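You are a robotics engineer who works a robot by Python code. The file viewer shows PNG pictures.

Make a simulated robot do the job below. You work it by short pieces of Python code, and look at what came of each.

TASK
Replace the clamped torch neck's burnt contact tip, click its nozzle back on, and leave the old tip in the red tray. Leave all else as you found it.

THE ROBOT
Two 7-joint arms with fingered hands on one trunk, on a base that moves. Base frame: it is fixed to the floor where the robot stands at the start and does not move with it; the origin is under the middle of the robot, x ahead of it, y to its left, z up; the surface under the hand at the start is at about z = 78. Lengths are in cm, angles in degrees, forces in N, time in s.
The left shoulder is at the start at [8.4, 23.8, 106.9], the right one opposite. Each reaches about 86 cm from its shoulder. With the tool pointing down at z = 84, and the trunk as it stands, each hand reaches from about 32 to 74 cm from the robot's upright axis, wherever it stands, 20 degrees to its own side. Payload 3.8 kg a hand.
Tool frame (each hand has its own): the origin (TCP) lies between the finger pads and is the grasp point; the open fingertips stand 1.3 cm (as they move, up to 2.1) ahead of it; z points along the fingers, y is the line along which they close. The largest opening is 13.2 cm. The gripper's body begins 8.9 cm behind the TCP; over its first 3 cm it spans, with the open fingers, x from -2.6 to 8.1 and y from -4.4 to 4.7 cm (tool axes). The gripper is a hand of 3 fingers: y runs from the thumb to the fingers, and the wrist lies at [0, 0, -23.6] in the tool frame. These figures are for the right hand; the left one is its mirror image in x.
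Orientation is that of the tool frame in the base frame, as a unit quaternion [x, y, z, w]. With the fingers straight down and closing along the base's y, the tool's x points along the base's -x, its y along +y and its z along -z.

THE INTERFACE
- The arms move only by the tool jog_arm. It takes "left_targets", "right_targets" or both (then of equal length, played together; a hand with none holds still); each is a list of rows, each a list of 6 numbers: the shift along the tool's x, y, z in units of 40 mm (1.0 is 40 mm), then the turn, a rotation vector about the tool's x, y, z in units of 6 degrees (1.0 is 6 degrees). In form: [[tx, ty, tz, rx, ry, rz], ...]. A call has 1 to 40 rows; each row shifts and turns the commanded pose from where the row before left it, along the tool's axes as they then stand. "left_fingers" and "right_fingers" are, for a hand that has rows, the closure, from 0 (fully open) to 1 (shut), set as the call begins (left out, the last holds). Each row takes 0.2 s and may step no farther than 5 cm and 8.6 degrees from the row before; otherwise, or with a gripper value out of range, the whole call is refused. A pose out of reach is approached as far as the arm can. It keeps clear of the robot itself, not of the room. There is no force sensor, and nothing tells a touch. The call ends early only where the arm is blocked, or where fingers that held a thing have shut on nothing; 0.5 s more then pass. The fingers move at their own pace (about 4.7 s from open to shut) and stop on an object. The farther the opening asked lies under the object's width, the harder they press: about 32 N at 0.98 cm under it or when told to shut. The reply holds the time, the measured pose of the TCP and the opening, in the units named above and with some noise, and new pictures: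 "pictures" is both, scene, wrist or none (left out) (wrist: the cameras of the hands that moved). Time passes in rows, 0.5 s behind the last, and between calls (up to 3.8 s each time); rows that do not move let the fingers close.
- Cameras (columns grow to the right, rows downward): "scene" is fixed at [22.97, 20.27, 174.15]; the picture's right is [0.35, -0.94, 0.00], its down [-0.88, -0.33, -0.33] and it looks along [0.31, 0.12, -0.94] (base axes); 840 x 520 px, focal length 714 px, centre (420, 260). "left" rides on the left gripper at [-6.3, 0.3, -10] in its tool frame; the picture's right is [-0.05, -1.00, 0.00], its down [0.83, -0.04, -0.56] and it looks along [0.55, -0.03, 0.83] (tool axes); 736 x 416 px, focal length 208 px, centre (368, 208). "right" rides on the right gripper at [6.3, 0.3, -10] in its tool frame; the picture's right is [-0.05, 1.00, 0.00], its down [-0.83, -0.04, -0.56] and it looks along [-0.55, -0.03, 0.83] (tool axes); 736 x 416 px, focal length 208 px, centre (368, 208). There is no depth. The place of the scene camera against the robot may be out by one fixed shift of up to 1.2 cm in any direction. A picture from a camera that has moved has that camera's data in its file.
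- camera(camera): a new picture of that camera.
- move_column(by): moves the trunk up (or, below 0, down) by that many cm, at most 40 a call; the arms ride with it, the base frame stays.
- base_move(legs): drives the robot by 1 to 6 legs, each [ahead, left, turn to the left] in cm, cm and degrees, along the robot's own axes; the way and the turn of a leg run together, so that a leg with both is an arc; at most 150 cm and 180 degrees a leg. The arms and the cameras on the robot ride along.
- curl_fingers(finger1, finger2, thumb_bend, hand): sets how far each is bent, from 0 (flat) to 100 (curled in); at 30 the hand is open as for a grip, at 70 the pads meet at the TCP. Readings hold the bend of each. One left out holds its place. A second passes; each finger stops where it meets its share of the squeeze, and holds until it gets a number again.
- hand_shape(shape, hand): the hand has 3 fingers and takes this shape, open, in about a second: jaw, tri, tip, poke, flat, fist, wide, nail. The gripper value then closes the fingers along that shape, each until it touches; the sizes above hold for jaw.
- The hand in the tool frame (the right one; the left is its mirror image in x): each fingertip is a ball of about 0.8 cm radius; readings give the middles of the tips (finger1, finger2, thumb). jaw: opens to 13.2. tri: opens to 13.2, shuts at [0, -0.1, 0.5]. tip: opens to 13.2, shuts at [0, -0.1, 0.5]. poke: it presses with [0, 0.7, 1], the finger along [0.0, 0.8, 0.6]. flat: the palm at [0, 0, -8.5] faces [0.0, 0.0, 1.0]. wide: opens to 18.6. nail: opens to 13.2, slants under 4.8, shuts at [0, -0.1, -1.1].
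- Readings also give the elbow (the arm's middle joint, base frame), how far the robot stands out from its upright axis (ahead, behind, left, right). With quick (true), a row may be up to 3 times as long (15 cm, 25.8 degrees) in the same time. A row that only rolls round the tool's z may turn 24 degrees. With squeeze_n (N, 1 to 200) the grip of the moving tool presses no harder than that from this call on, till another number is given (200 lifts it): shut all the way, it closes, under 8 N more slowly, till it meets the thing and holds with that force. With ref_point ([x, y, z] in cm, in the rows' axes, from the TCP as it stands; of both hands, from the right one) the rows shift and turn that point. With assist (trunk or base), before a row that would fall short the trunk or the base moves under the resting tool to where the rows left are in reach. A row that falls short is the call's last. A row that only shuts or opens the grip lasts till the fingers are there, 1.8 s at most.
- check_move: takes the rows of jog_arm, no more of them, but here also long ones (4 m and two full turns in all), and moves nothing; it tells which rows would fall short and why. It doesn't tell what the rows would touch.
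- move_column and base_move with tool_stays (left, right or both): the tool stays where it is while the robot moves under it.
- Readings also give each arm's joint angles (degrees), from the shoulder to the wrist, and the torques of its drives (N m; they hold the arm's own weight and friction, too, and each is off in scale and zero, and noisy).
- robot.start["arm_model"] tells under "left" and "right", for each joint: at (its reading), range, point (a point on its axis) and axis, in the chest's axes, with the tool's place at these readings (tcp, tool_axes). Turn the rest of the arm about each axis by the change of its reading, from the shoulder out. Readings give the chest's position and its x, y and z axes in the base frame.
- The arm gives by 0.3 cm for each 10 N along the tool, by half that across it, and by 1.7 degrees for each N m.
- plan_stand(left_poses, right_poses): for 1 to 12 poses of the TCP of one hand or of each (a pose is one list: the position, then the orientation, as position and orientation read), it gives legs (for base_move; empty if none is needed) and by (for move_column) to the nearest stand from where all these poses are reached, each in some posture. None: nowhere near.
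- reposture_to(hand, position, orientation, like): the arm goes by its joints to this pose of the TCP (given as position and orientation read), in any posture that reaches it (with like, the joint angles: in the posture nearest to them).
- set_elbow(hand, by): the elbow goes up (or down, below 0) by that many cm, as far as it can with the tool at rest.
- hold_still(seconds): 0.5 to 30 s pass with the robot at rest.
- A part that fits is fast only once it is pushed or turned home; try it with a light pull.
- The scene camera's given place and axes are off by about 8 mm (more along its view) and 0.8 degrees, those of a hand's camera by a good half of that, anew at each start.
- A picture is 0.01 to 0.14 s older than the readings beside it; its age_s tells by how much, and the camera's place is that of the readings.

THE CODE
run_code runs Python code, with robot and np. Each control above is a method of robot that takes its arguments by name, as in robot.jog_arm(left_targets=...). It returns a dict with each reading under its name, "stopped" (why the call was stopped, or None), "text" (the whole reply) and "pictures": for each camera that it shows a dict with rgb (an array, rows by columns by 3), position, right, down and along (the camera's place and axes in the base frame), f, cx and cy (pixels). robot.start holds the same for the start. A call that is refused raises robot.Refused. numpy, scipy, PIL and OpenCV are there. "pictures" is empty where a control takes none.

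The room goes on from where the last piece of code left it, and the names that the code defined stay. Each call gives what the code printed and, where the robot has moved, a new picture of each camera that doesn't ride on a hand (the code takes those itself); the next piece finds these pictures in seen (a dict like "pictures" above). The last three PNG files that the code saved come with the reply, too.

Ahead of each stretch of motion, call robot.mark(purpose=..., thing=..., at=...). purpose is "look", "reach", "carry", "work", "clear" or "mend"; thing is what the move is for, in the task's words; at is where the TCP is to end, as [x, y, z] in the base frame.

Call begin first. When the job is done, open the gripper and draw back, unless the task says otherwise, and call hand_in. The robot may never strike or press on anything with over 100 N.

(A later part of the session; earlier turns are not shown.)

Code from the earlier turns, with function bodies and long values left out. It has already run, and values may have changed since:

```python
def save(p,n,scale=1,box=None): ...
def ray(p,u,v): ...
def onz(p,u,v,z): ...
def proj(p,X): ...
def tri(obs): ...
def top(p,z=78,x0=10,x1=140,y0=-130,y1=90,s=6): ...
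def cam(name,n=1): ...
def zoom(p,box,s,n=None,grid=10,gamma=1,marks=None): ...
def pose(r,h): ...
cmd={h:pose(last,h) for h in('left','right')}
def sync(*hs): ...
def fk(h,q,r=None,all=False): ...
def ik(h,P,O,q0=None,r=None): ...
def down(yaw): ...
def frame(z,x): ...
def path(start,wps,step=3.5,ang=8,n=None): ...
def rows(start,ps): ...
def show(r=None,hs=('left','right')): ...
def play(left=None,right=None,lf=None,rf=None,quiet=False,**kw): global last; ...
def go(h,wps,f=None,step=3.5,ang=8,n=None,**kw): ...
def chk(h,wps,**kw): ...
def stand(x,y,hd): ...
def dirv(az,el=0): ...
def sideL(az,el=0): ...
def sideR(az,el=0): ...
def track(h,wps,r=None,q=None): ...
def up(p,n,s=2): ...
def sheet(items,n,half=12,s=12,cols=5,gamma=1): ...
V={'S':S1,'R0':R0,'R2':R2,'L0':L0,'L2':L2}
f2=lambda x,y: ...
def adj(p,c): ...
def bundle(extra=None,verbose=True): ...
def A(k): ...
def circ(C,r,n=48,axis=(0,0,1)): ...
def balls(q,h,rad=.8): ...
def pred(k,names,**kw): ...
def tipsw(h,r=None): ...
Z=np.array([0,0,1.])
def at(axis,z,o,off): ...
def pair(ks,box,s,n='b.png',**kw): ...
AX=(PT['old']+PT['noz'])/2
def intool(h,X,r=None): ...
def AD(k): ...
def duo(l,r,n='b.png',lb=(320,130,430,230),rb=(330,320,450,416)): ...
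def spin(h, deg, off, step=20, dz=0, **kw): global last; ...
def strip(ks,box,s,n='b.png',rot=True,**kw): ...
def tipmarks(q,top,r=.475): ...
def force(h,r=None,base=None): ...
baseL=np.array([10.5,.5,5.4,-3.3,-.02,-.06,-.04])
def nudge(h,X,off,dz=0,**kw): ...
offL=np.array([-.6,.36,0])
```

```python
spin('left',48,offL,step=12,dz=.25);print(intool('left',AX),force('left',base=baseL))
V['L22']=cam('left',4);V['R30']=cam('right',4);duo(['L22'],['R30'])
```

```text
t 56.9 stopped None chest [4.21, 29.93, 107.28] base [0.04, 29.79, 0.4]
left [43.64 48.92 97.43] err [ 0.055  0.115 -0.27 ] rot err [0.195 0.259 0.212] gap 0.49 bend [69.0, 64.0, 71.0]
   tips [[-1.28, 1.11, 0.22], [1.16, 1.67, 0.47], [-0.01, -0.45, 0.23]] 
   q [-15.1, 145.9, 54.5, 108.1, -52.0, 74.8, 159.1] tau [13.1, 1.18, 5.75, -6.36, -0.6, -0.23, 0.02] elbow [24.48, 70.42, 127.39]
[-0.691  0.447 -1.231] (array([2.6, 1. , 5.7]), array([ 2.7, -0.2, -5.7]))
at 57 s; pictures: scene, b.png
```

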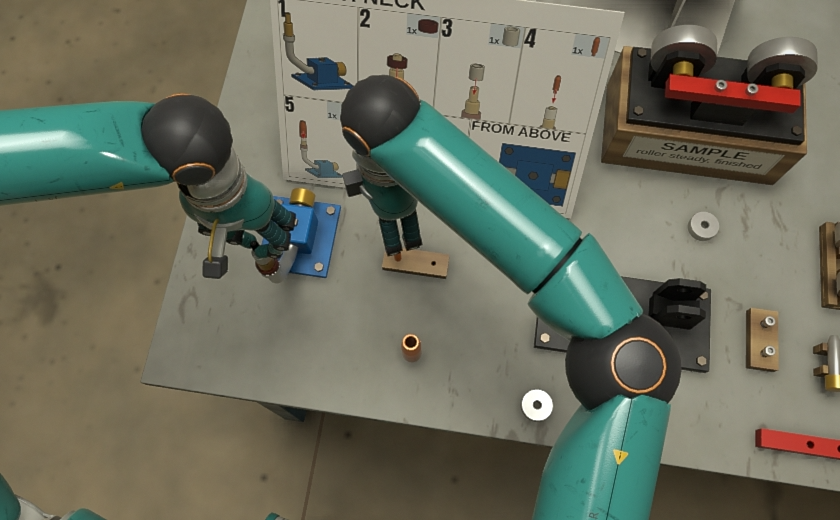

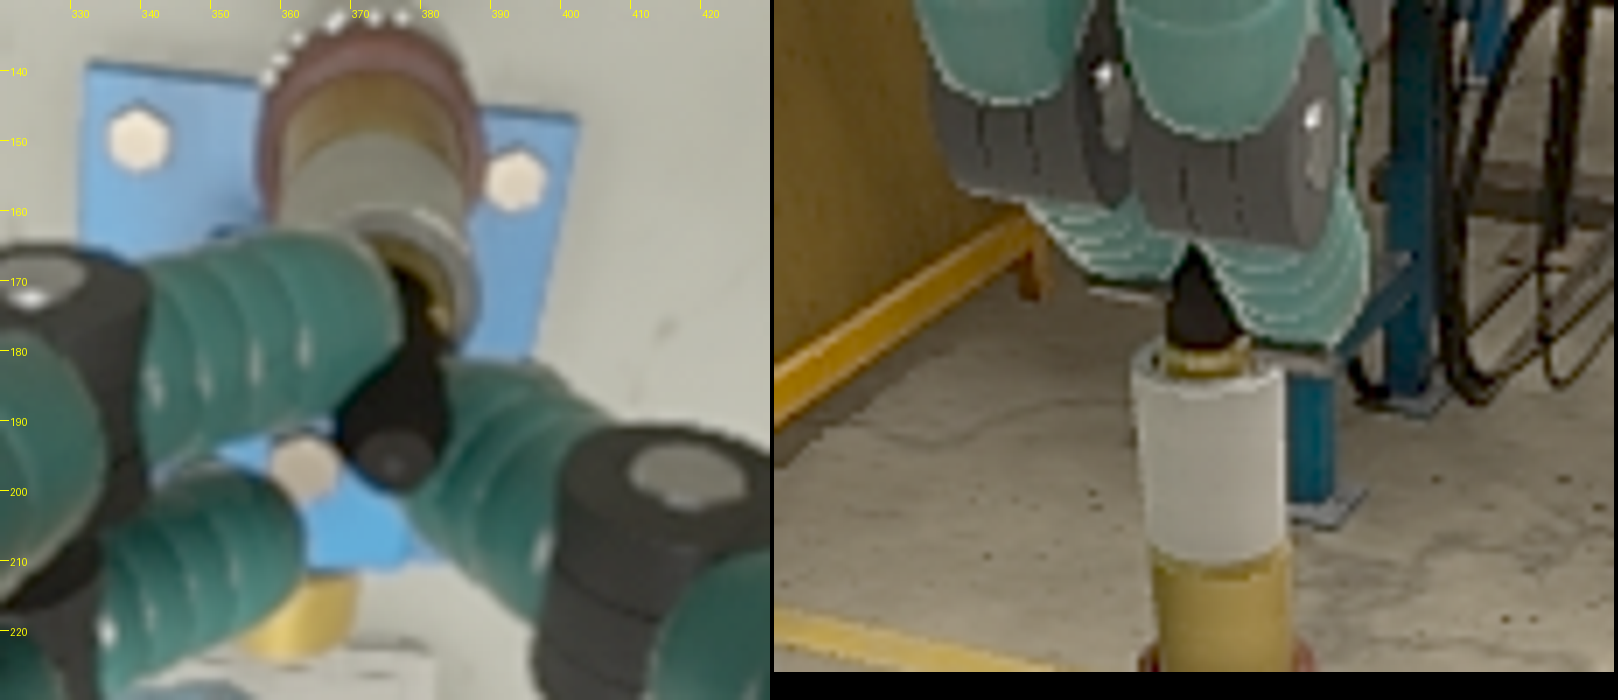

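```python
robot.mark(purpose='work',thing='burnt contact tip',at=[43.3,48.9,97.55])
last=robot.curl_fingers(finger1=62,thumb_bend=66,hand='left')
spin('left',-328,offL,step=16,dz=-.2);print(intool('left',AX),force('left',base=baseL))
V['L23']=cam('left',4);duo(['L18','L23'],[])
```

```text
t 62.8 stopped None chest [4.1, 29.95, 107.45] base [0.04, 29.8, 0.4]
left [43.29 48.97 97.4 ] err [ 0.049 -0.011 -0.1  ] rot err [-0.058 -0.151 -0.098] gap 2.41 bend [62.0, 64.0, 66.0]
   tips [[-1.14, 2.18, 0.42], [1.16, 1.67, 0.47], [0.07, -1.68, 0.39]] 
   q [-45.2, 140.2, 91.7, 108.8, -66.9, 89.5, -159.8] tau [10.58, -0.97, 5.67, -2.31, -0.05, -0.16, -0.07] elbow [26.87, 74.15, 120.22]
[-0.623  0.321 -1.261] (array([ 0.2, -0.2,  0.5]), array([ 0. ,  0.3, -0.5]))
at 63 s; pictures: scene, b.png
```

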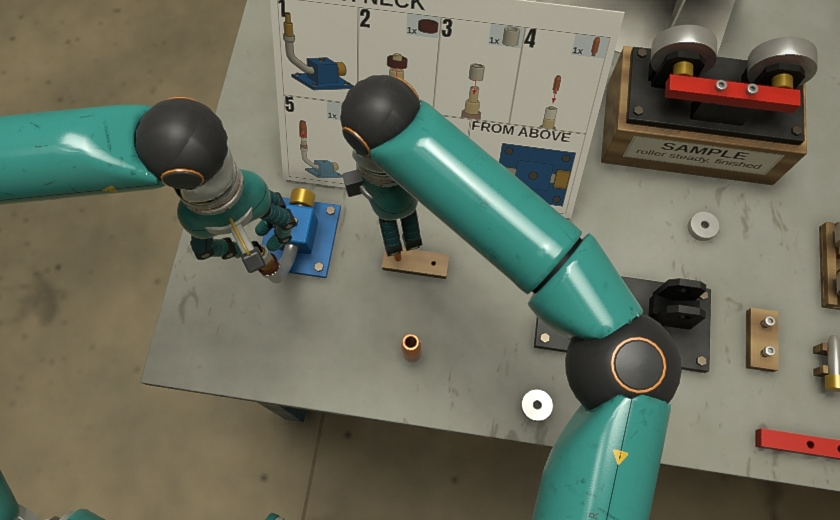

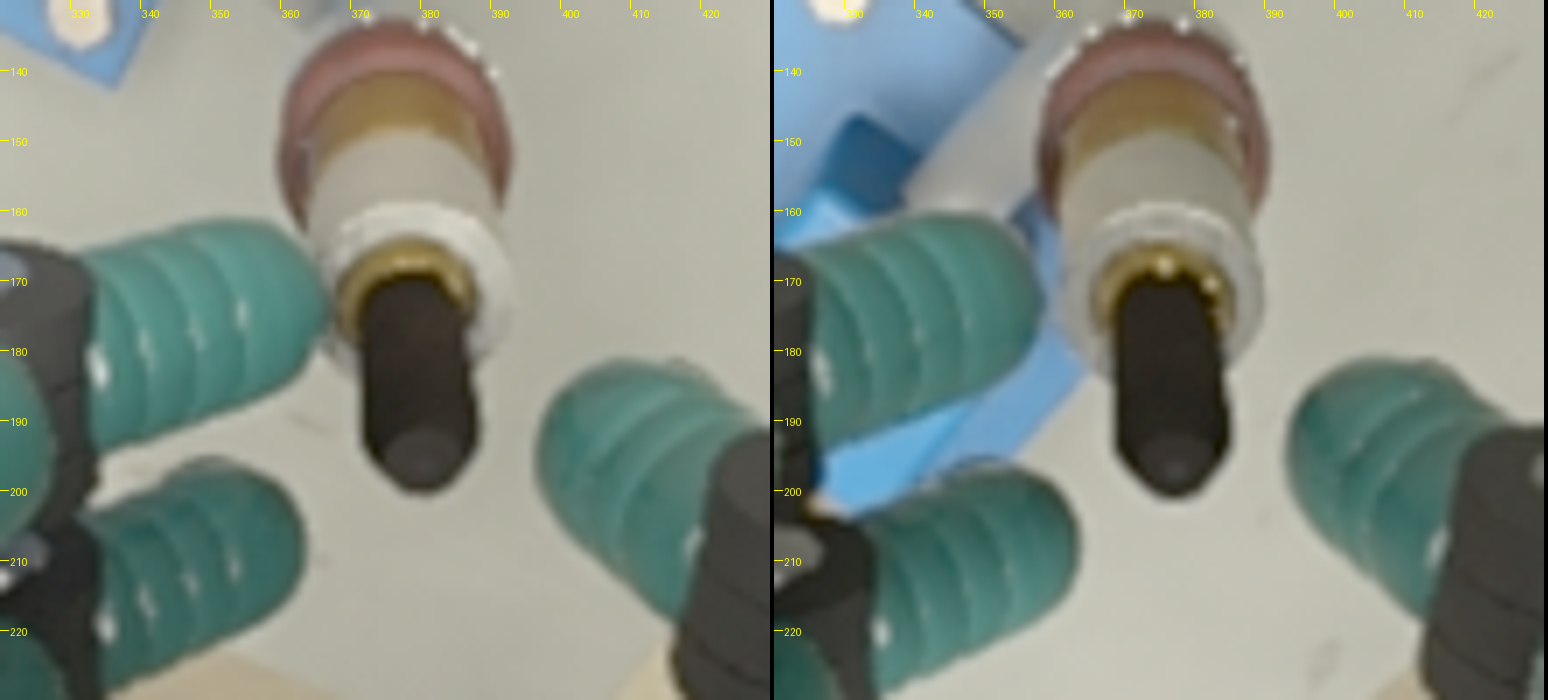

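```python
last=robot.curl_fingers(finger1=88,thumb_bend=75,hand='left');show(last,['left']);print(intool('left',AX),force('left',base=baseL))
V['L24']=cam('left',4)
if last['left_finger_gap']>.35:
    spin('left',328,offL,step=16,dz=.33);print(intool('left',AX),force('left',base=baseL))
V['L25']=cam('left',4);V['R31']=cam('right',4);duo(['L24'],[],'a.png');duo(['L25'],['R31'])
```

```text
t 63.8 stopped None chest [4.11, 29.96, 107.44] base [0.04, 29.8, 0.4]
left [43.18 48.87 97.21] err [-0.061 -0.111 -0.29 ] rot err [0.105 0.047 0.053] gap 0.58 bend [69.0, 64.0, 71.0]
   tips [[-1.22, 1.2, 0.29], [1.16, 1.67, 0.47], [-0.08, -0.61, 0.19]] 
   q [-45.2, 140.3, 91.6, 108.8, -66.9, 89.4, -159.6] tau [11.75, -1.6, 6.45, -2.61, -0.04, -0.12, -0.05] elbow [26.87, 74.15, 120.22]
[-0.476  0.328 -1.452] (array([ 0.1, -0. ,  3.6]), array([ 0.1,  0.1, -3.6]))
t 68.5 stopped None chest [4.11, 29.93, 107.27] base [0.04, 29.8, 0.4]
left [43.47 48.87 97.47] err [-0.115  0.065 -0.36 ] rot err [ 0.259 -0.195  0.438] gap 0.57 bend [69.0, 64.0, 72.0]
   tips [[-1.22, 1.2, 0.29], [1.16, 1.67, 0.47], [-0.08, -0.61, 0.19]] 
   q [-15.0, 145.6, 54.8, 108.5, -52.4, 74.7, 159.7] tau [14.31, 0.87, 6.53, -6.0, -0.51, 0.02, -0.02] elbow [24.21, 70.87, 127.48]
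[-0.506  0.446 -1.195] (array([1.5, 1.5, 8.9]), array([ 2. , -1.1, -8.9]))
at 68 s; pictures: scene, a.png, b.png
```

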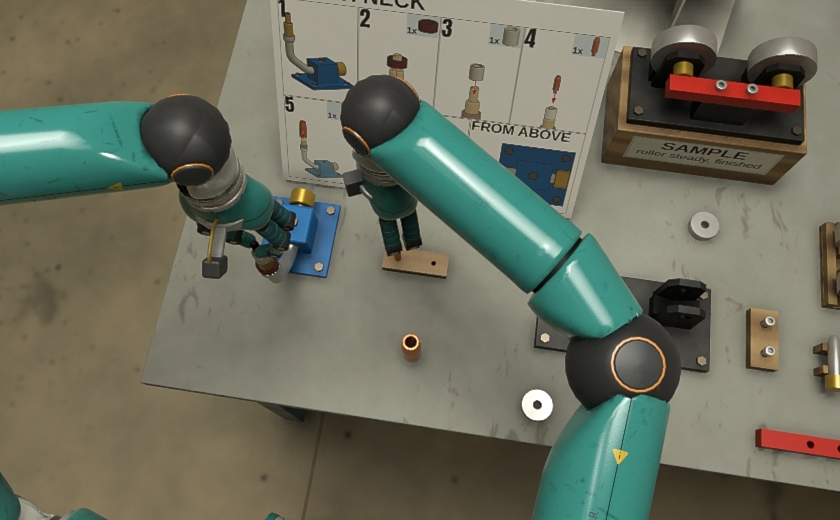

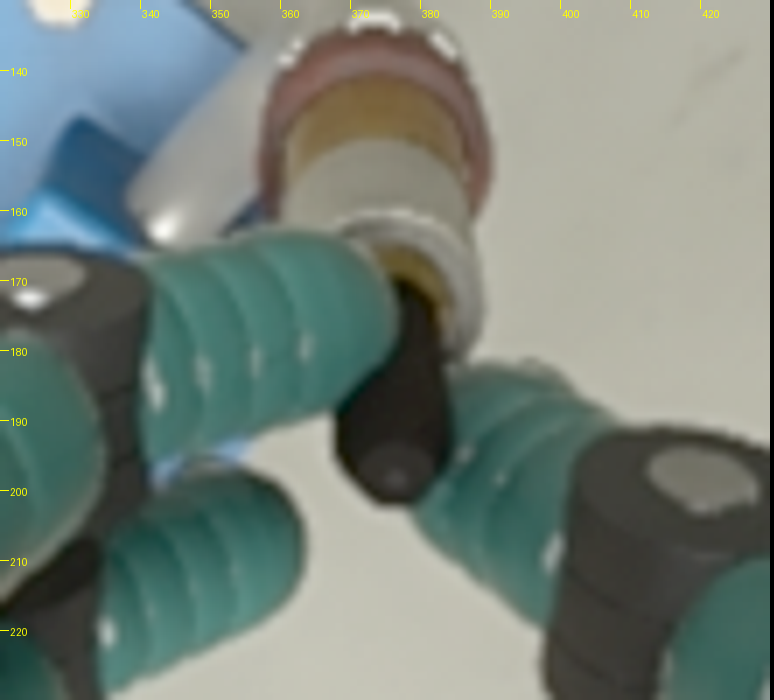

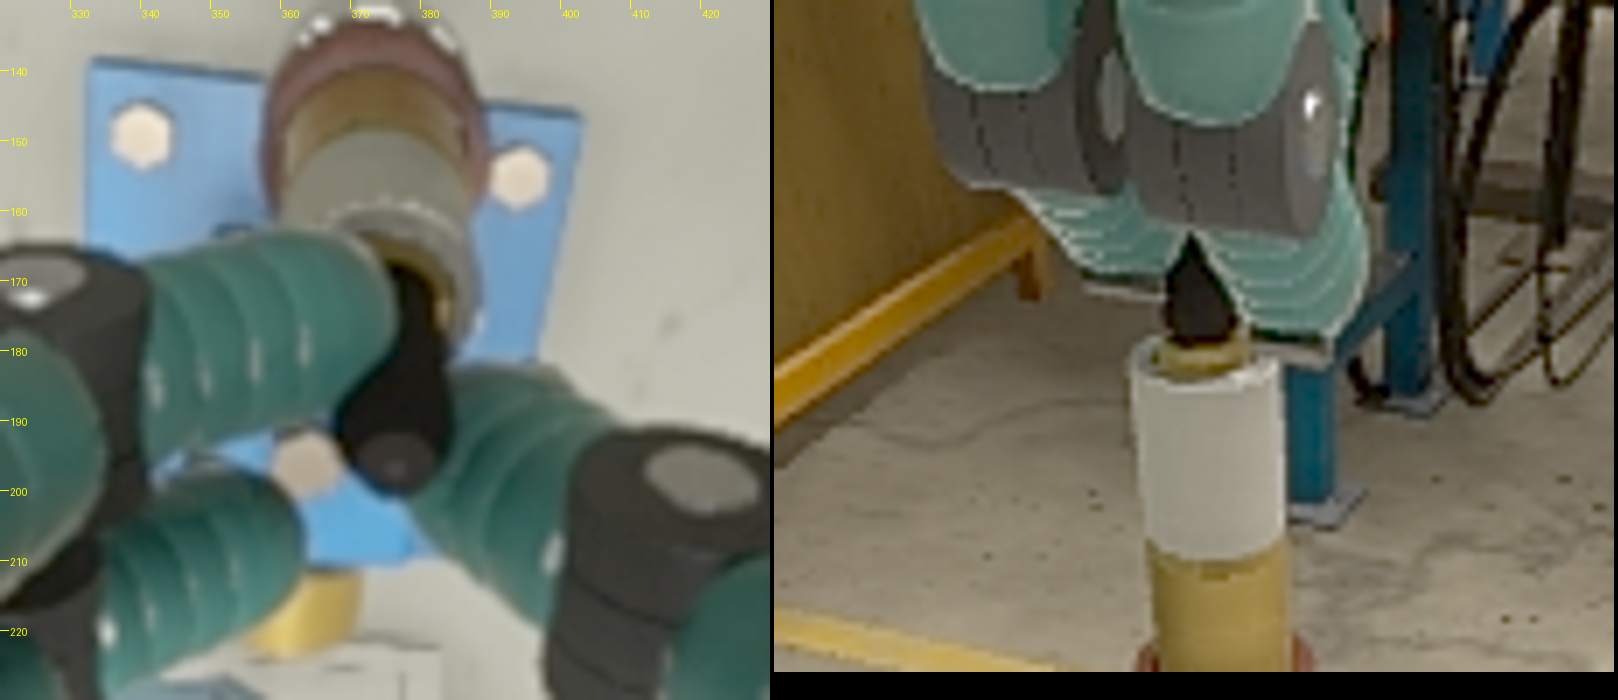

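```python
last=robot.curl_fingers(finger1=62,thumb_bend=66,hand='left')
spin('left',-248,offL,step=16,dz=-.2);V['R32']=cam('right',4)
spin('left',-80,offL,step=16);print(intool('left',AX),force('left',base=baseL))
V['L26']=cam('left',4);duo(['L23','L26'],[],'a.png');strip(['R21','R32'],(372,340,404,416),14,gamma=.55,grid=0)
```

```text
t 73.1 stopped None chest [4.16, 29.99, 107.31] base [0.04, 29.8, 0.4]
left [42.54 48.51 97.64] err [ 0.086 -0.035  0.01 ] rot err [0.    0.    0.049] gap 2.38 bend [62.0, 64.0, 66.0]
   tips [[-1.23, 2.26, 0.55], [1.16, 1.67, 0.47], [0.03, -1.68, 0.4]] 
   q [-40.0, 140.3, 86.7, 110.1, -64.5, 87.5, -79.2] tau [11.34, -1.04, 5.72, -2.45, 0.04, -0.05, 0.01] elbow [26.44, 74.01, 121.34]
t 74.6 stopped None chest [4.15, 29.97, 107.3] base [0.04, 29.8, 0.4]
left [43.2  49.03 97.83] err [-0.041  0.049  0.2  ] rot err [0.372 0.291 0.053] gap 2.38 bend [62.0, 64.0, 66.0]
   tips [[-1.23, 2.26, 0.55], [1.16, 1.67, 0.47], [0.03, -1.68, 0.4]] 
   q [-45.0, 140.5, 92.1, 108.2, -66.6, 90.4, -159.7] tau [11.42, -1.72, 5.93, -2.13, 0.04, -0.12, -0.09] elbow [26.98, 73.96, 120.21]
[-0.608  0.416 -0.835] (array([-0.2, -0.2,  2.3]), array([-0.2, -0. , -2.3]))
at 75 s; pictures: scene, a.png, b.png
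```

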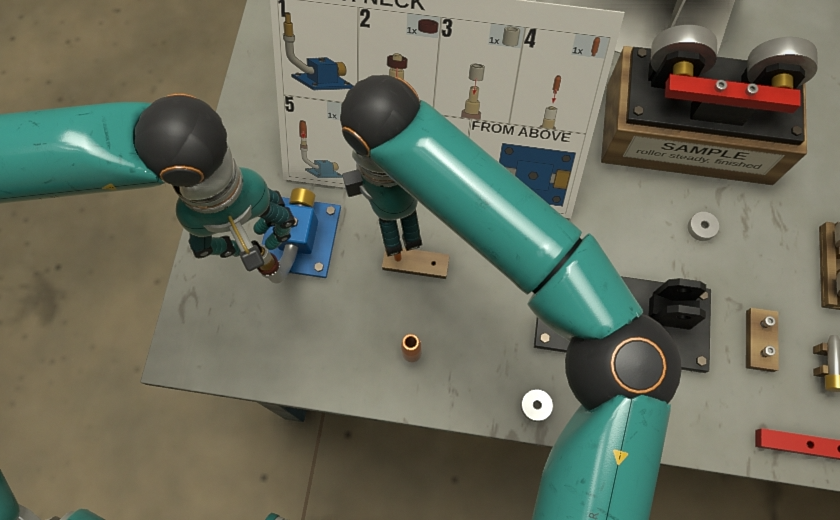

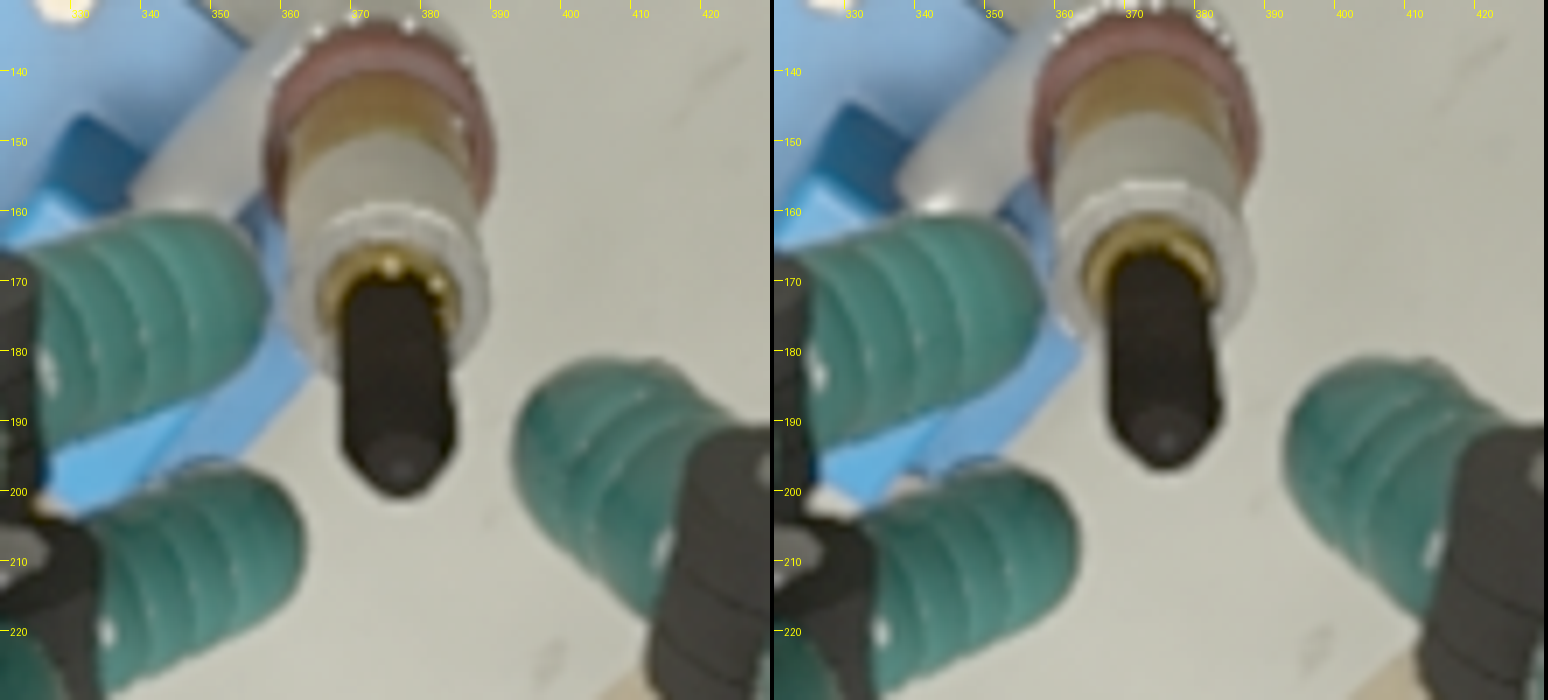

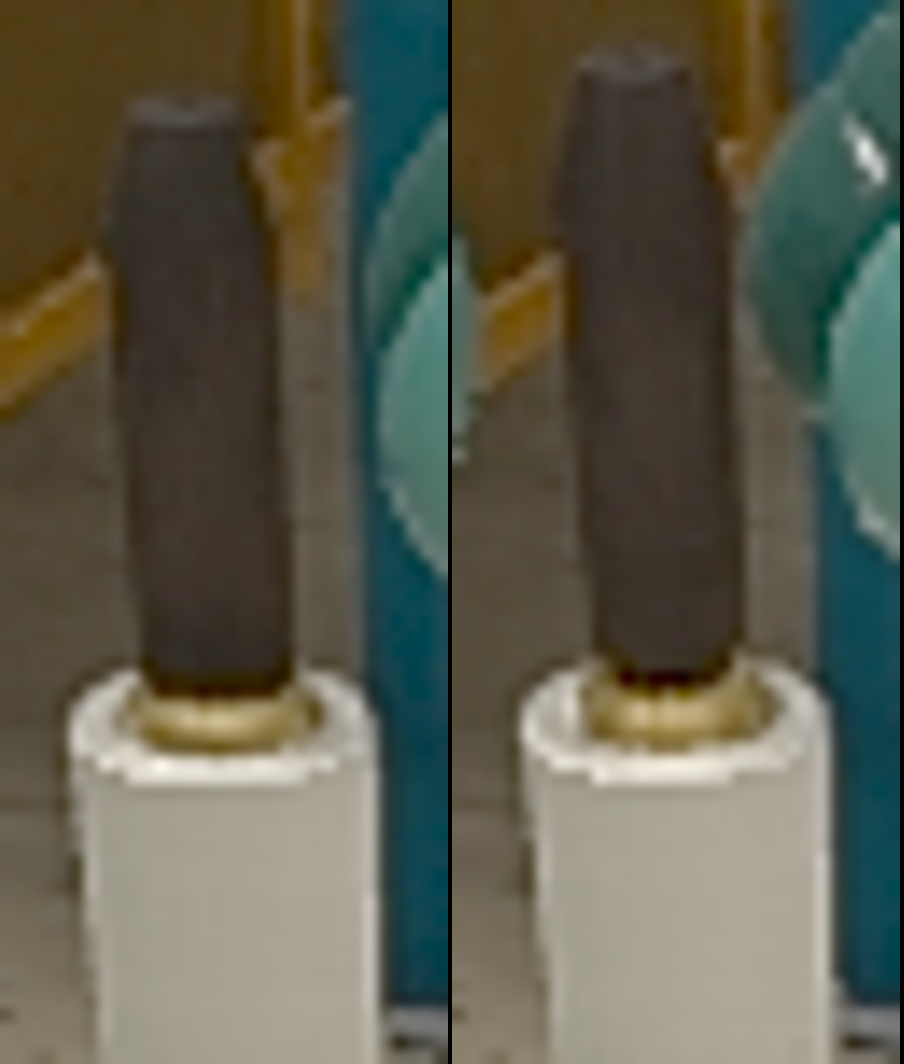

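```python
def trim(h,e,**kw):
    # shift by e (tool axes) to cancel a seen error; the tracked command stays
    p,o=cmd[h];go(h,[(p+o.apply(e),o)],n=[1],quiet=True,**kw);cmd[h]=(p,o)
trim('left',[-.11,.04,0])
last=robot.curl_fingers(finger1=88,thumb_bend=75,hand='left');show(last,['left']);print(intool('left',AX),force('left',base=baseL))
V['L27']=cam('left',4)
if last['left_finger_gap']>.35:
    spin('left',164,offL,step=16,dz=.2);print(intool('left',AX),force('left',base=baseL))
V['L28']=cam('left',4);V['R33']=cam('right',4);duo(['L27'],[],'a.png');duo(['L28'],['R33'])
```

```text
t 76.2 stopped None chest [4.14, 29.99, 107.3] base [0.04, 29.8, 0.4]
left [43.19 49.01 97.72] err [-0.051  0.029  0.09 ] rot err [0.209 0.093 0.053] gap 0.6 bend [69.0, 64.0, 72.0]
   tips [[-1.19, 1.17, 0.19], [1.16, 1.67, 0.47], [-0.03, -0.62, 0.29]] 
   q [-44.9, 140.5, 92.0, 108.4, -66.6, 90.2, -159.4] tau [11.5, -1.01, 6.17, -2.62, -0.08, -0.41, -0.06] elbow [27.01, 74.03, 120.24]
[-0.586  0.413 -0.944] (array([ 0.9, -1.1,  2.1]), array([-0.2,  1.3, -2.1]))
t 78.7 stopped None chest [4.14, 30.01, 107.4] base [0.04, 29.8, 0.4]
left [43.   47.65 97.74] err [ 0.211 -0.021 -0.09 ] rot err [-0.032  0.11   0.52 ] gap 0.6 bend [69.0, 64.0, 72.0]
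   tips [[-1.24, 1.21, 0.33], [1.16, 1.67, 0.47], [-0.01, -0.49, 0.28]] 
   q [-31.3, 142.7, 76.5, 108.8, -60.4, 83.3, 3.4] tau [11.9, 0.36, 6.09, -2.65, 0.64, -0.03, 0.02] elbow [26.22, 72.47, 123.53]
[-0.435  0.486 -0.922] (array([-2.5, -1.2,  3. ]), array([ 2.8,  0.4, -3. ]))
at 79 s; pictures: scene, a.png, b.png
```

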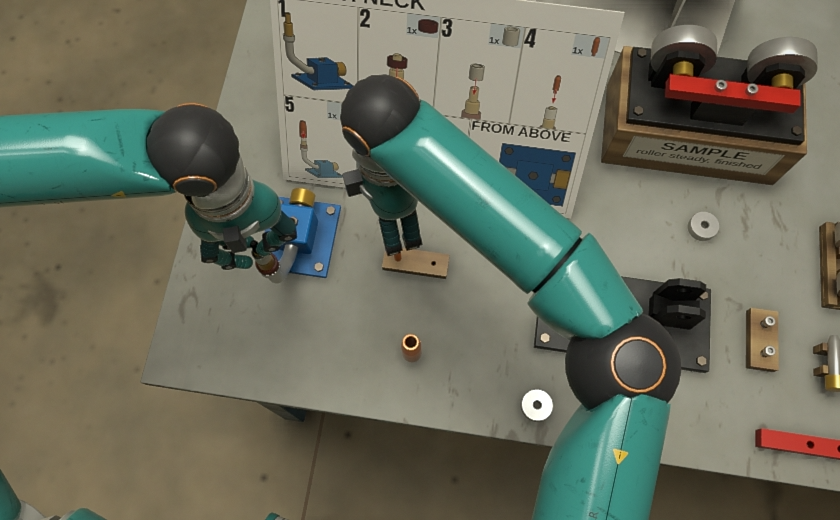

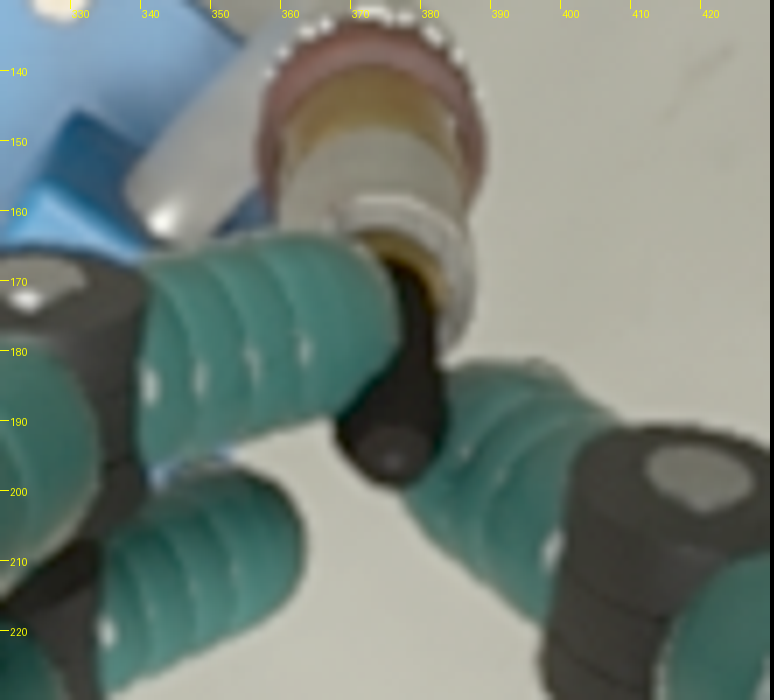

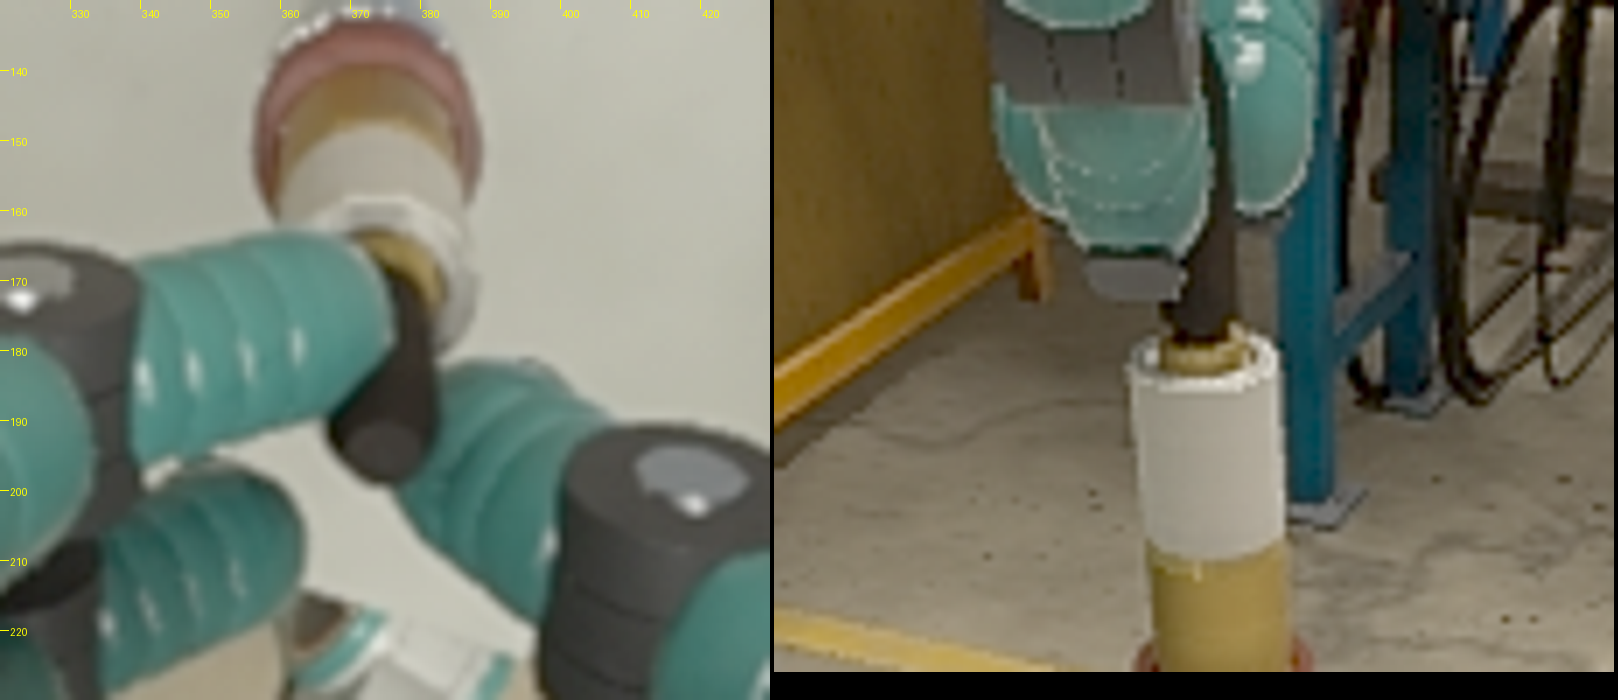

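```python
spin('left',164,offL,step=16,dz=.13);print(intool('left',AX),force('left',base=baseL))
V['L29']=cam('left',4);V['R34']=cam('right',4);duo(['L29'],['R34'])
```

```text
t 81.4 stopped None chest [4.09, 30.01, 107.42] base [0.04, 29.8, 0.4]
left [43.52 48.86 97.82] err [-0.065  0.055 -0.14 ] rot err [0.227 0.032 0.212] gap 0.6 bend [69.0, 64.0, 71.0]
   tips [[-1.1, 1.25, 0.17], [1.16, 1.67, 0.47], [-0.02, -0.63, 0.33]] 
   q [-15.3, 145.7, 55.3, 108.0, -52.1, 75.4, 159.4] tau [12.14, 1.99, 6.25, -5.0, 0.19, -0.87, -0.01] elbow [24.14, 70.63, 127.31]
[-0.554  0.425 -0.843] (array([ 1.4, -3.3,  2.2]), array([ 0.5,  3.5, -2.2]))
at 81 s; pictures: scene, b.png
```

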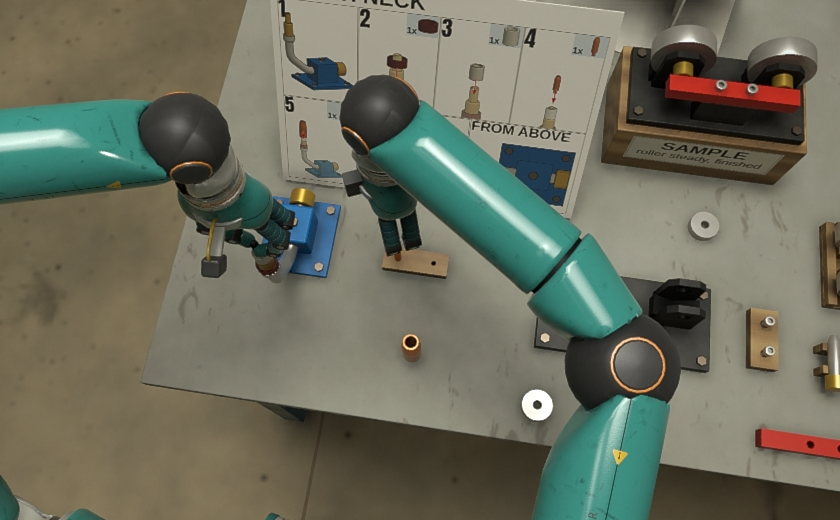

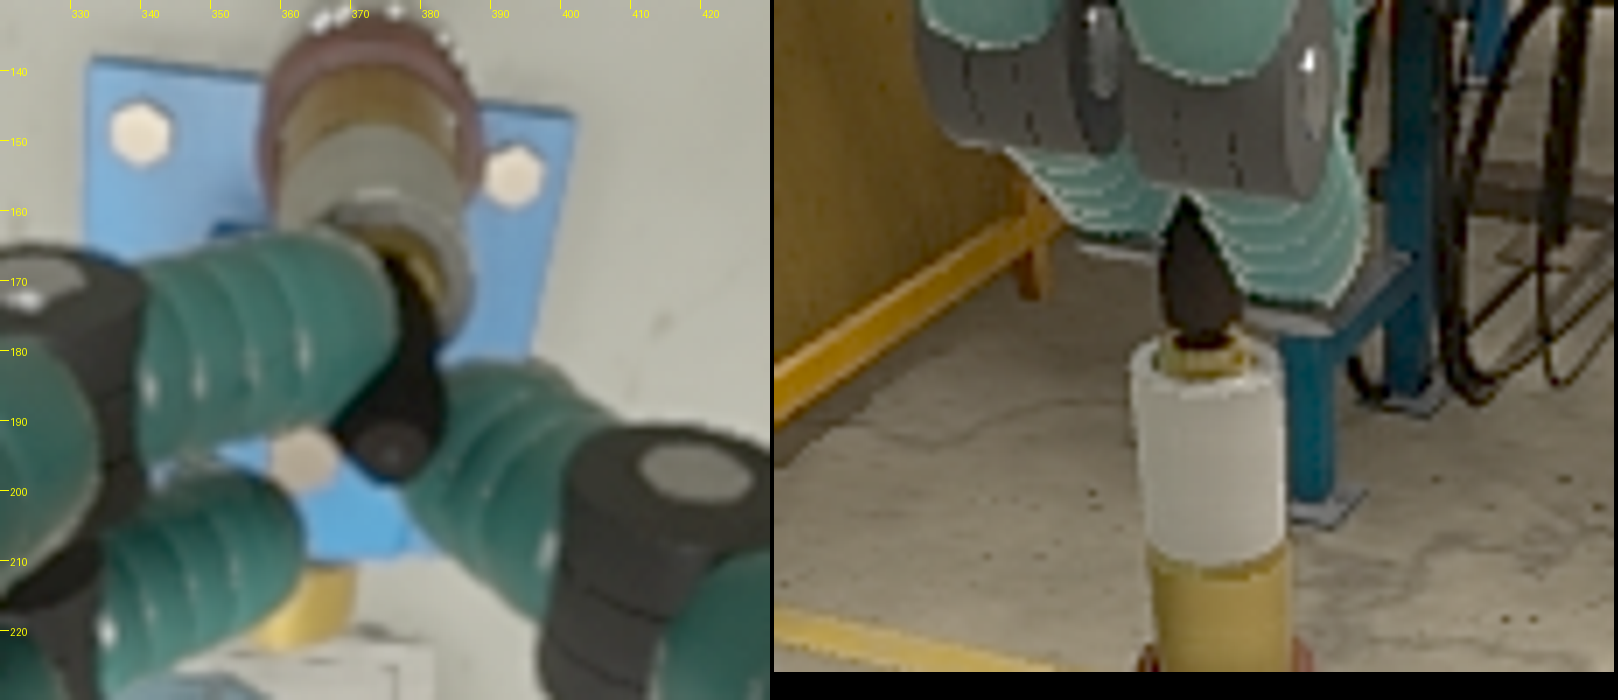

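```python
go('left',[(cmd['left'][0]+.22*Z,None)],n=[1]);print(intool('left',AX),force('left',base=baseL))
V['L30']=cam('left',4);V['R35']=cam('right',4);duo(['L30'],['R35'])
```

```text
t 81.7 stopped None chest [4.13, 30.03, 107.41] base [0.04, 29.8, 0.4]
left [43.51 48.87 97.86] err [-0.075  0.065 -0.32 ] rot err [0.098 0.129 0.212] gap 0.57 bend [69.0, 64.0, 71.0]
   tips [[-1.1, 1.25, 0.17], [1.16, 1.67, 0.47], [-0.02, -0.63, 0.33]] 
   q [-15.2, 145.7, 55.2, 108.0, -52.0, 75.5, 159.3] tau [13.47, 1.01, 6.89, -5.42, 0.24, -0.53, -0.06] elbow [24.14, 70.63, 127.31]
[-0.549  0.439 -0.801] (array([ 0.4, -2.2,  6.4]), array([-0.2,  2.2, -6.5]))
at 82 s; pictures: scene, b.png
```

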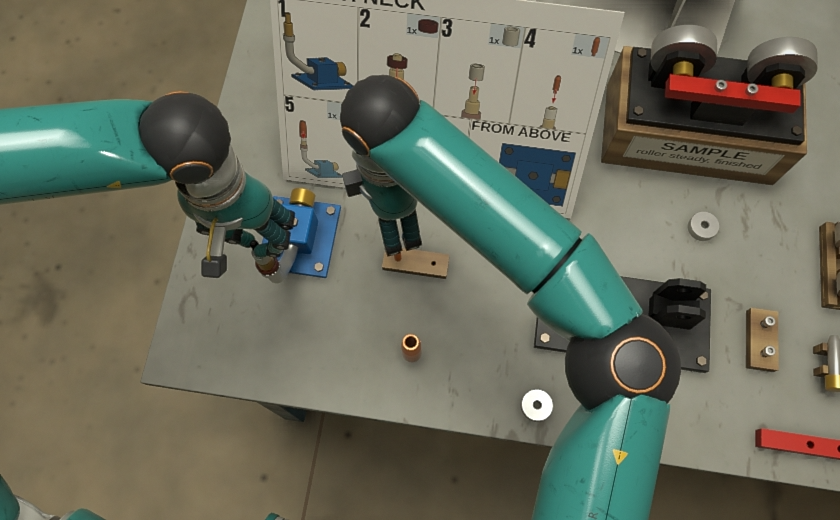

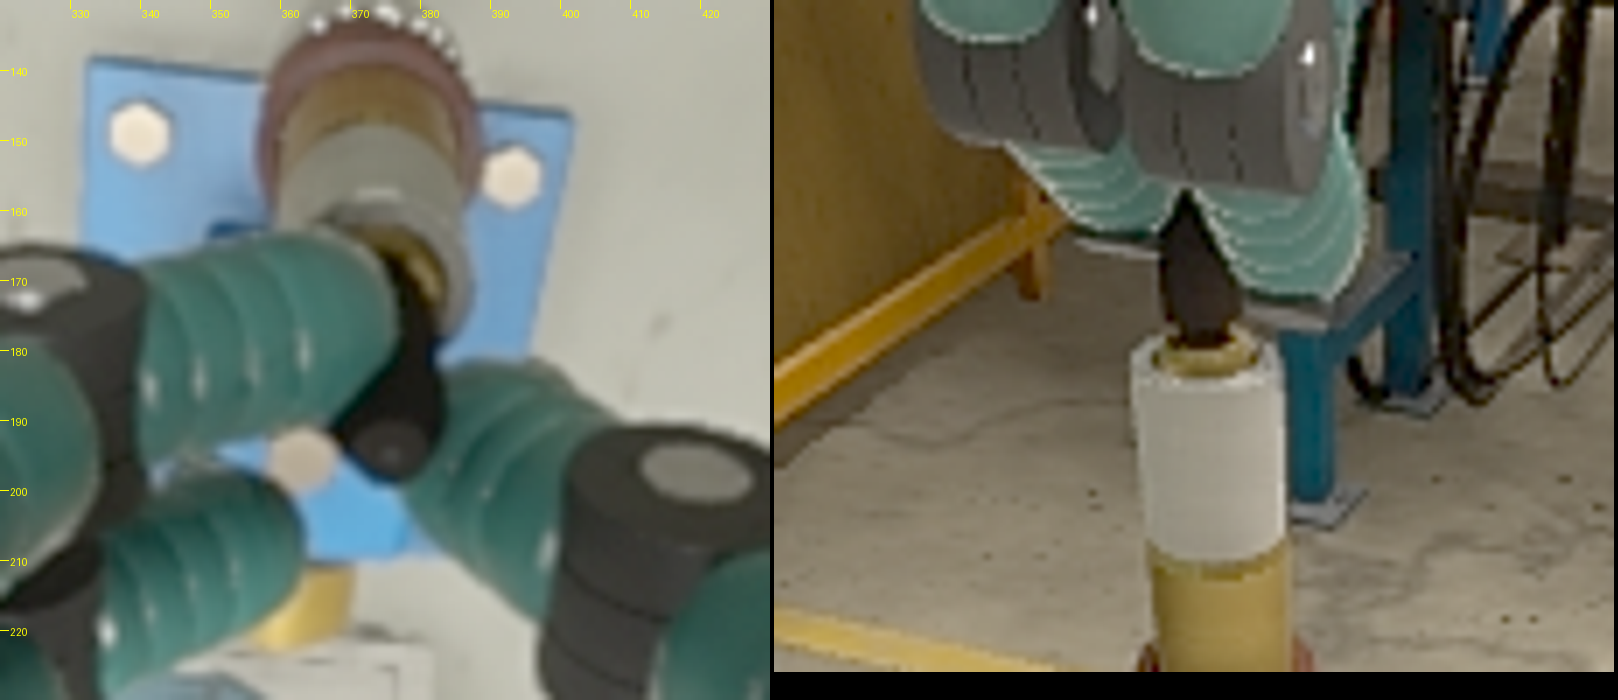

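```python
last=robot.curl_fingers(finger1=62,thumb_bend=66,hand='left')
spin('left',-328,offL,step=16,dz=-.45);print(intool('left',AX),force('left',base=baseL))
V['L31']=cam('left',4);duo(['L23','L31'],[],'a.png')
```

```text
t 87.4 stopped None chest [4.11, 29.99, 107.4] base [0.04, 29.8, 0.4]
left [43.26 48.95 97.92] err [ 0.019 -0.031  0.19 ] rot err [-0.151  0.058 -0.098] gap 2.4 bend [62.0, 64.0, 66.0]
   tips [[-1.18, 2.23, 0.44], [1.16, 1.67, 0.47], [-0.05, -1.64, 0.36]] 
   q [-44.7, 140.2, 92.1, 108.5, -66.3, 90.1, -159.7] tau [10.82, -0.46, 5.68, -2.47, 0.03, -0.15, 0.01] elbow [26.84, 74.33, 119.82]
[-0.591  0.327 -0.739] (array([-0.1, -0.3,  0.7]), array([-0.3,  0.2, -0.7]))
at 87 s; pictures: scene, a.png
```

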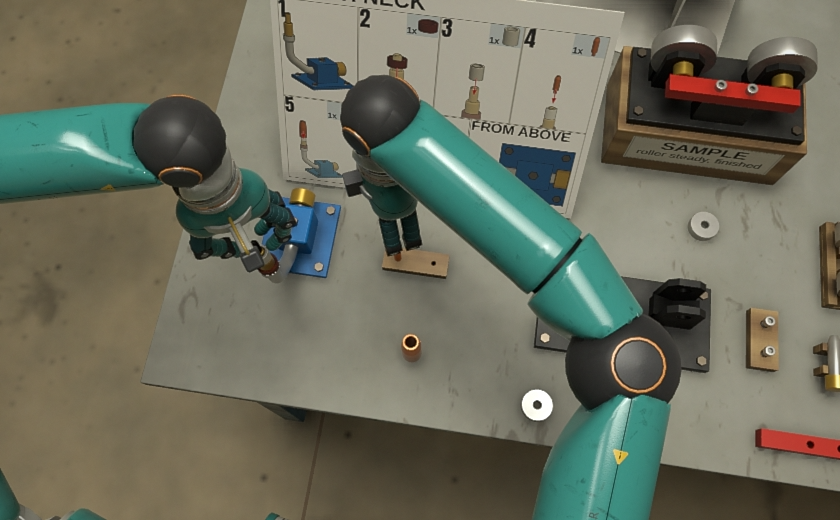

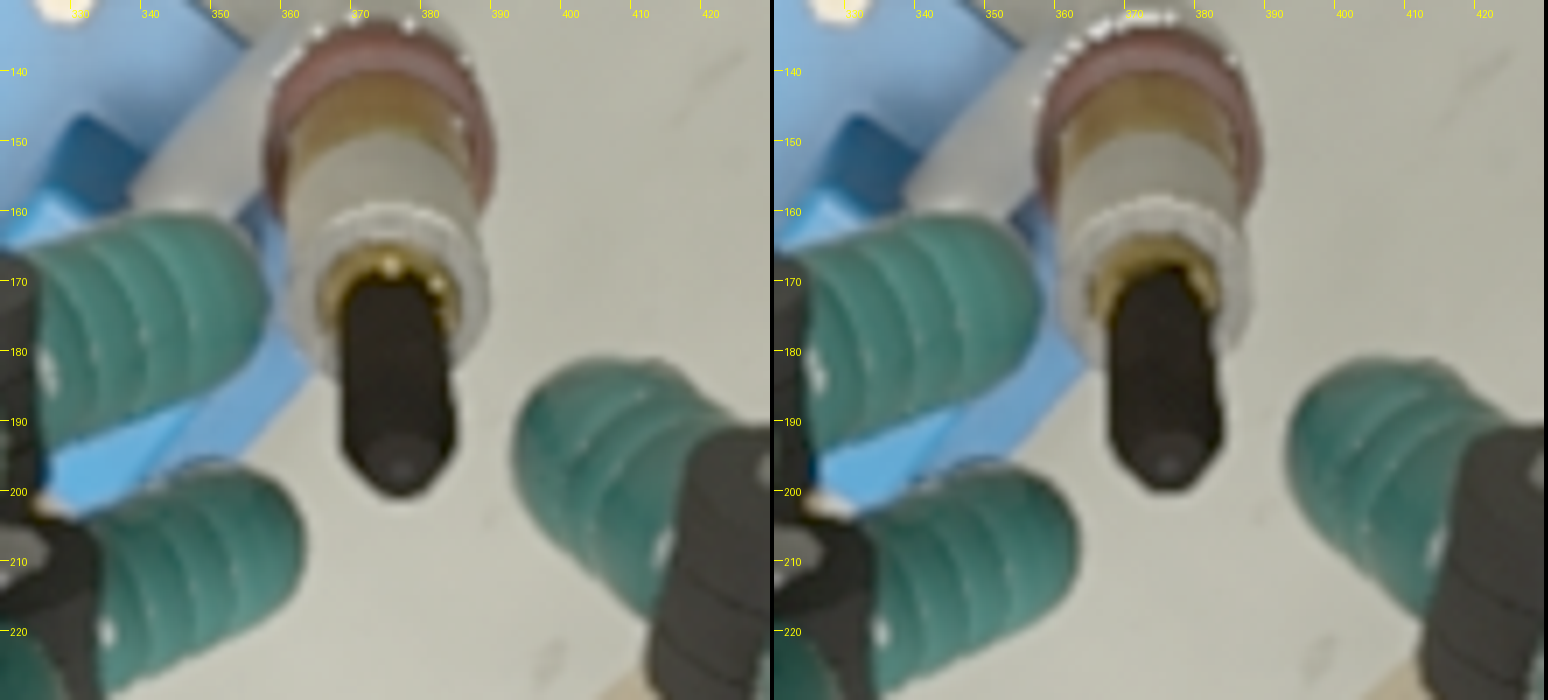

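```python
last=robot.curl_fingers(finger1=88,thumb_bend=75,hand='left');print(intool('left',AX),force('left',base=baseL),last['left_finger_gap'])
if last['left_finger_gap']>.35:
    spin('left',222,offL,step=16,dz=.33);print(intool('left',AX),force('left',base=baseL))
V['L32']=cam('left',4);V['R36']=cam('right',4);duo(['L32'],['R36'])
```

```text
[-0.477  0.303 -0.77 ] (array([ 2.1, -0.8,  3.4]), array([ 0.8,  2.1, -3.4])) 0.54
t 91.8 stopped None chest [4.1, 30.08, 107.38] base [0.04, 29.8, 0.4]
left [43.66 47.85 97.95] err [ 0.193  0.156 -0.11 ] rot err [0.162 0.    0.405] gap 0.54 bend [69.0, 64.0, 72.0]
   tips [[-1.24, 1.1, 0.32], [1.16, 1.67, 0.47], [-0.02, -0.59, 0.33]] 
   q [-26.9, 143.9, 70.3, 107.5, -58.3, 81.0, 59.0] tau [13.8, 1.65, 7.96, -3.07, 1.23, -0.66, 0.04] elbow [26.12, 71.66, 124.57]
[-0.45  0.55 -0.71] (array([-3.2, -5. ,  6.7]), array([ 4.9,  3.3, -6.7]))
at 92 s; pictures: scene, b.png
```

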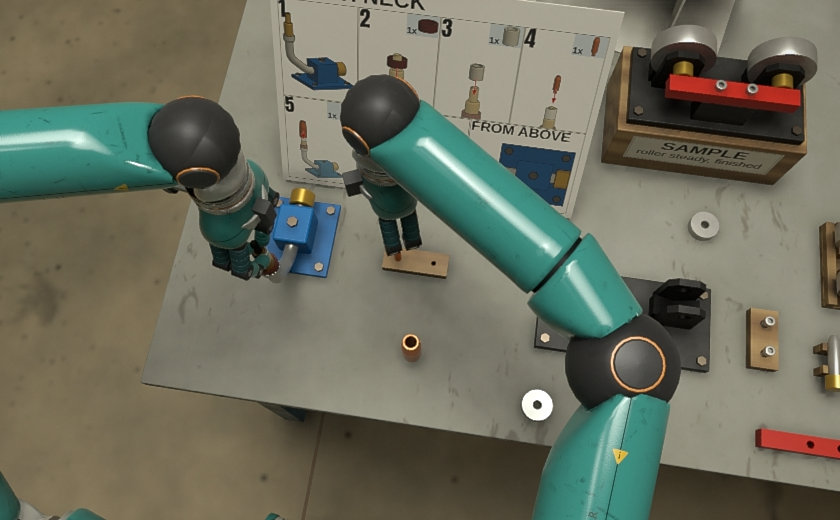

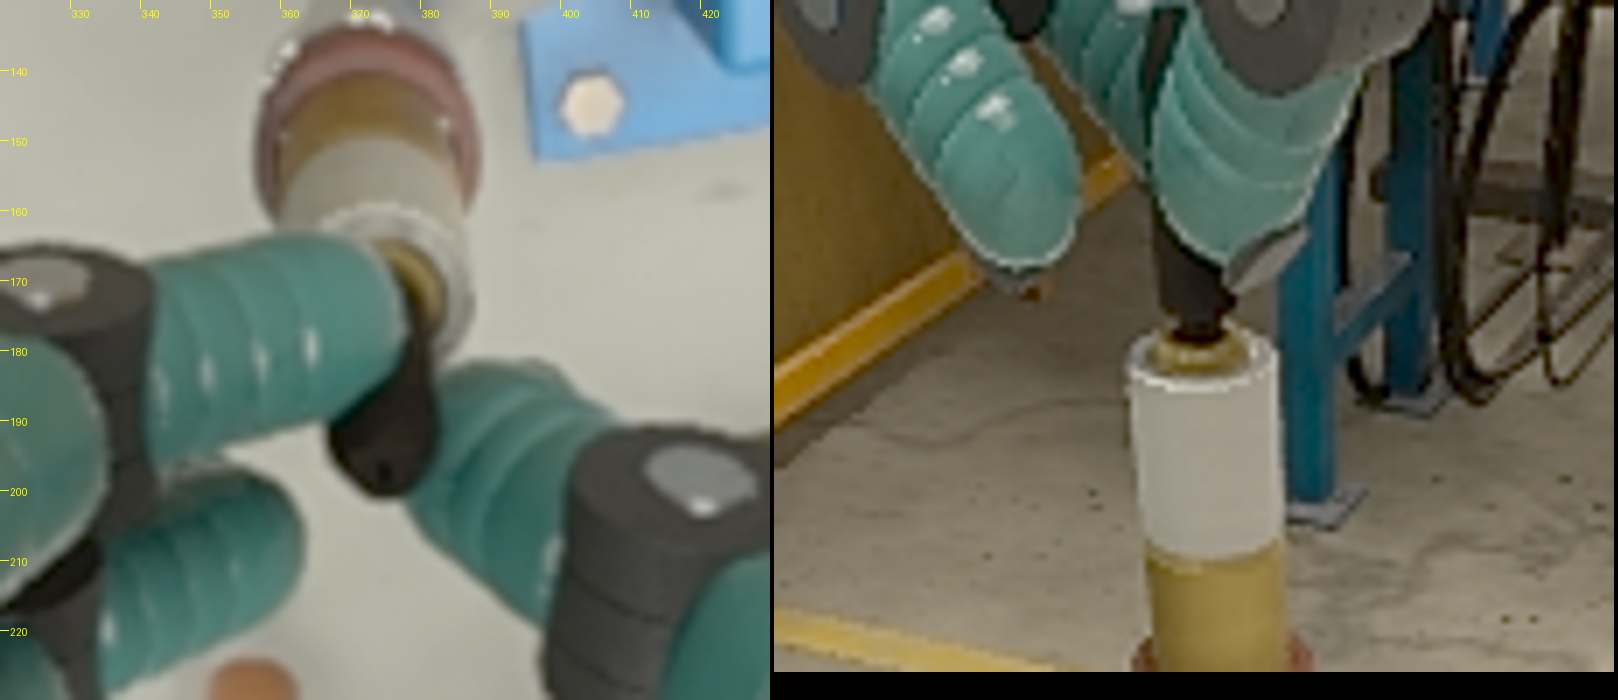

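```python
offL=np.array([-.55,.41,0])
cmd['left']=(cmd['left'][0]-[.07,.08,0],cmd['left'][1])
go('left',[at(AX,cmd['left'][0][2],down(98),offL)],n=[1],quiet=True)
spin('left',98,offL,step=16,dz=.06);print(intool('left',AX),force('left',base=baseL))
V['L33']=cam('left',4);V['R37']=cam('right',4);duo(['L33'],['R37'])
```

```text
t 94.3 stopped None chest [4.2, 29.95, 107.26] base [0.04, 29.8, 0.4]
left [43.47 48.82 97.91] err [-0.053 -0.02  -0.21 ] rot err [0.324 0.161 0.212] gap 0.54 bend [69.0, 64.0, 72.0]
   tips [[-1.24, 1.1, 0.32], [1.16, 1.67, 0.47], [0.01, -0.56, 0.35]] 
   q [-15.0, 145.7, 55.2, 108.2, -52.0, 75.6, 159.5] tau [12.65, 1.33, 6.29, -6.2, -0.33, -0.83, 0.02] elbow [23.98, 70.75, 127.24]
[-0.496  0.399 -0.753] (array([ 3.2, -1.8,  4.1]), array([ 2.5,  2.6, -4.1]))
at 94 s; pictures: scene, b.png
```

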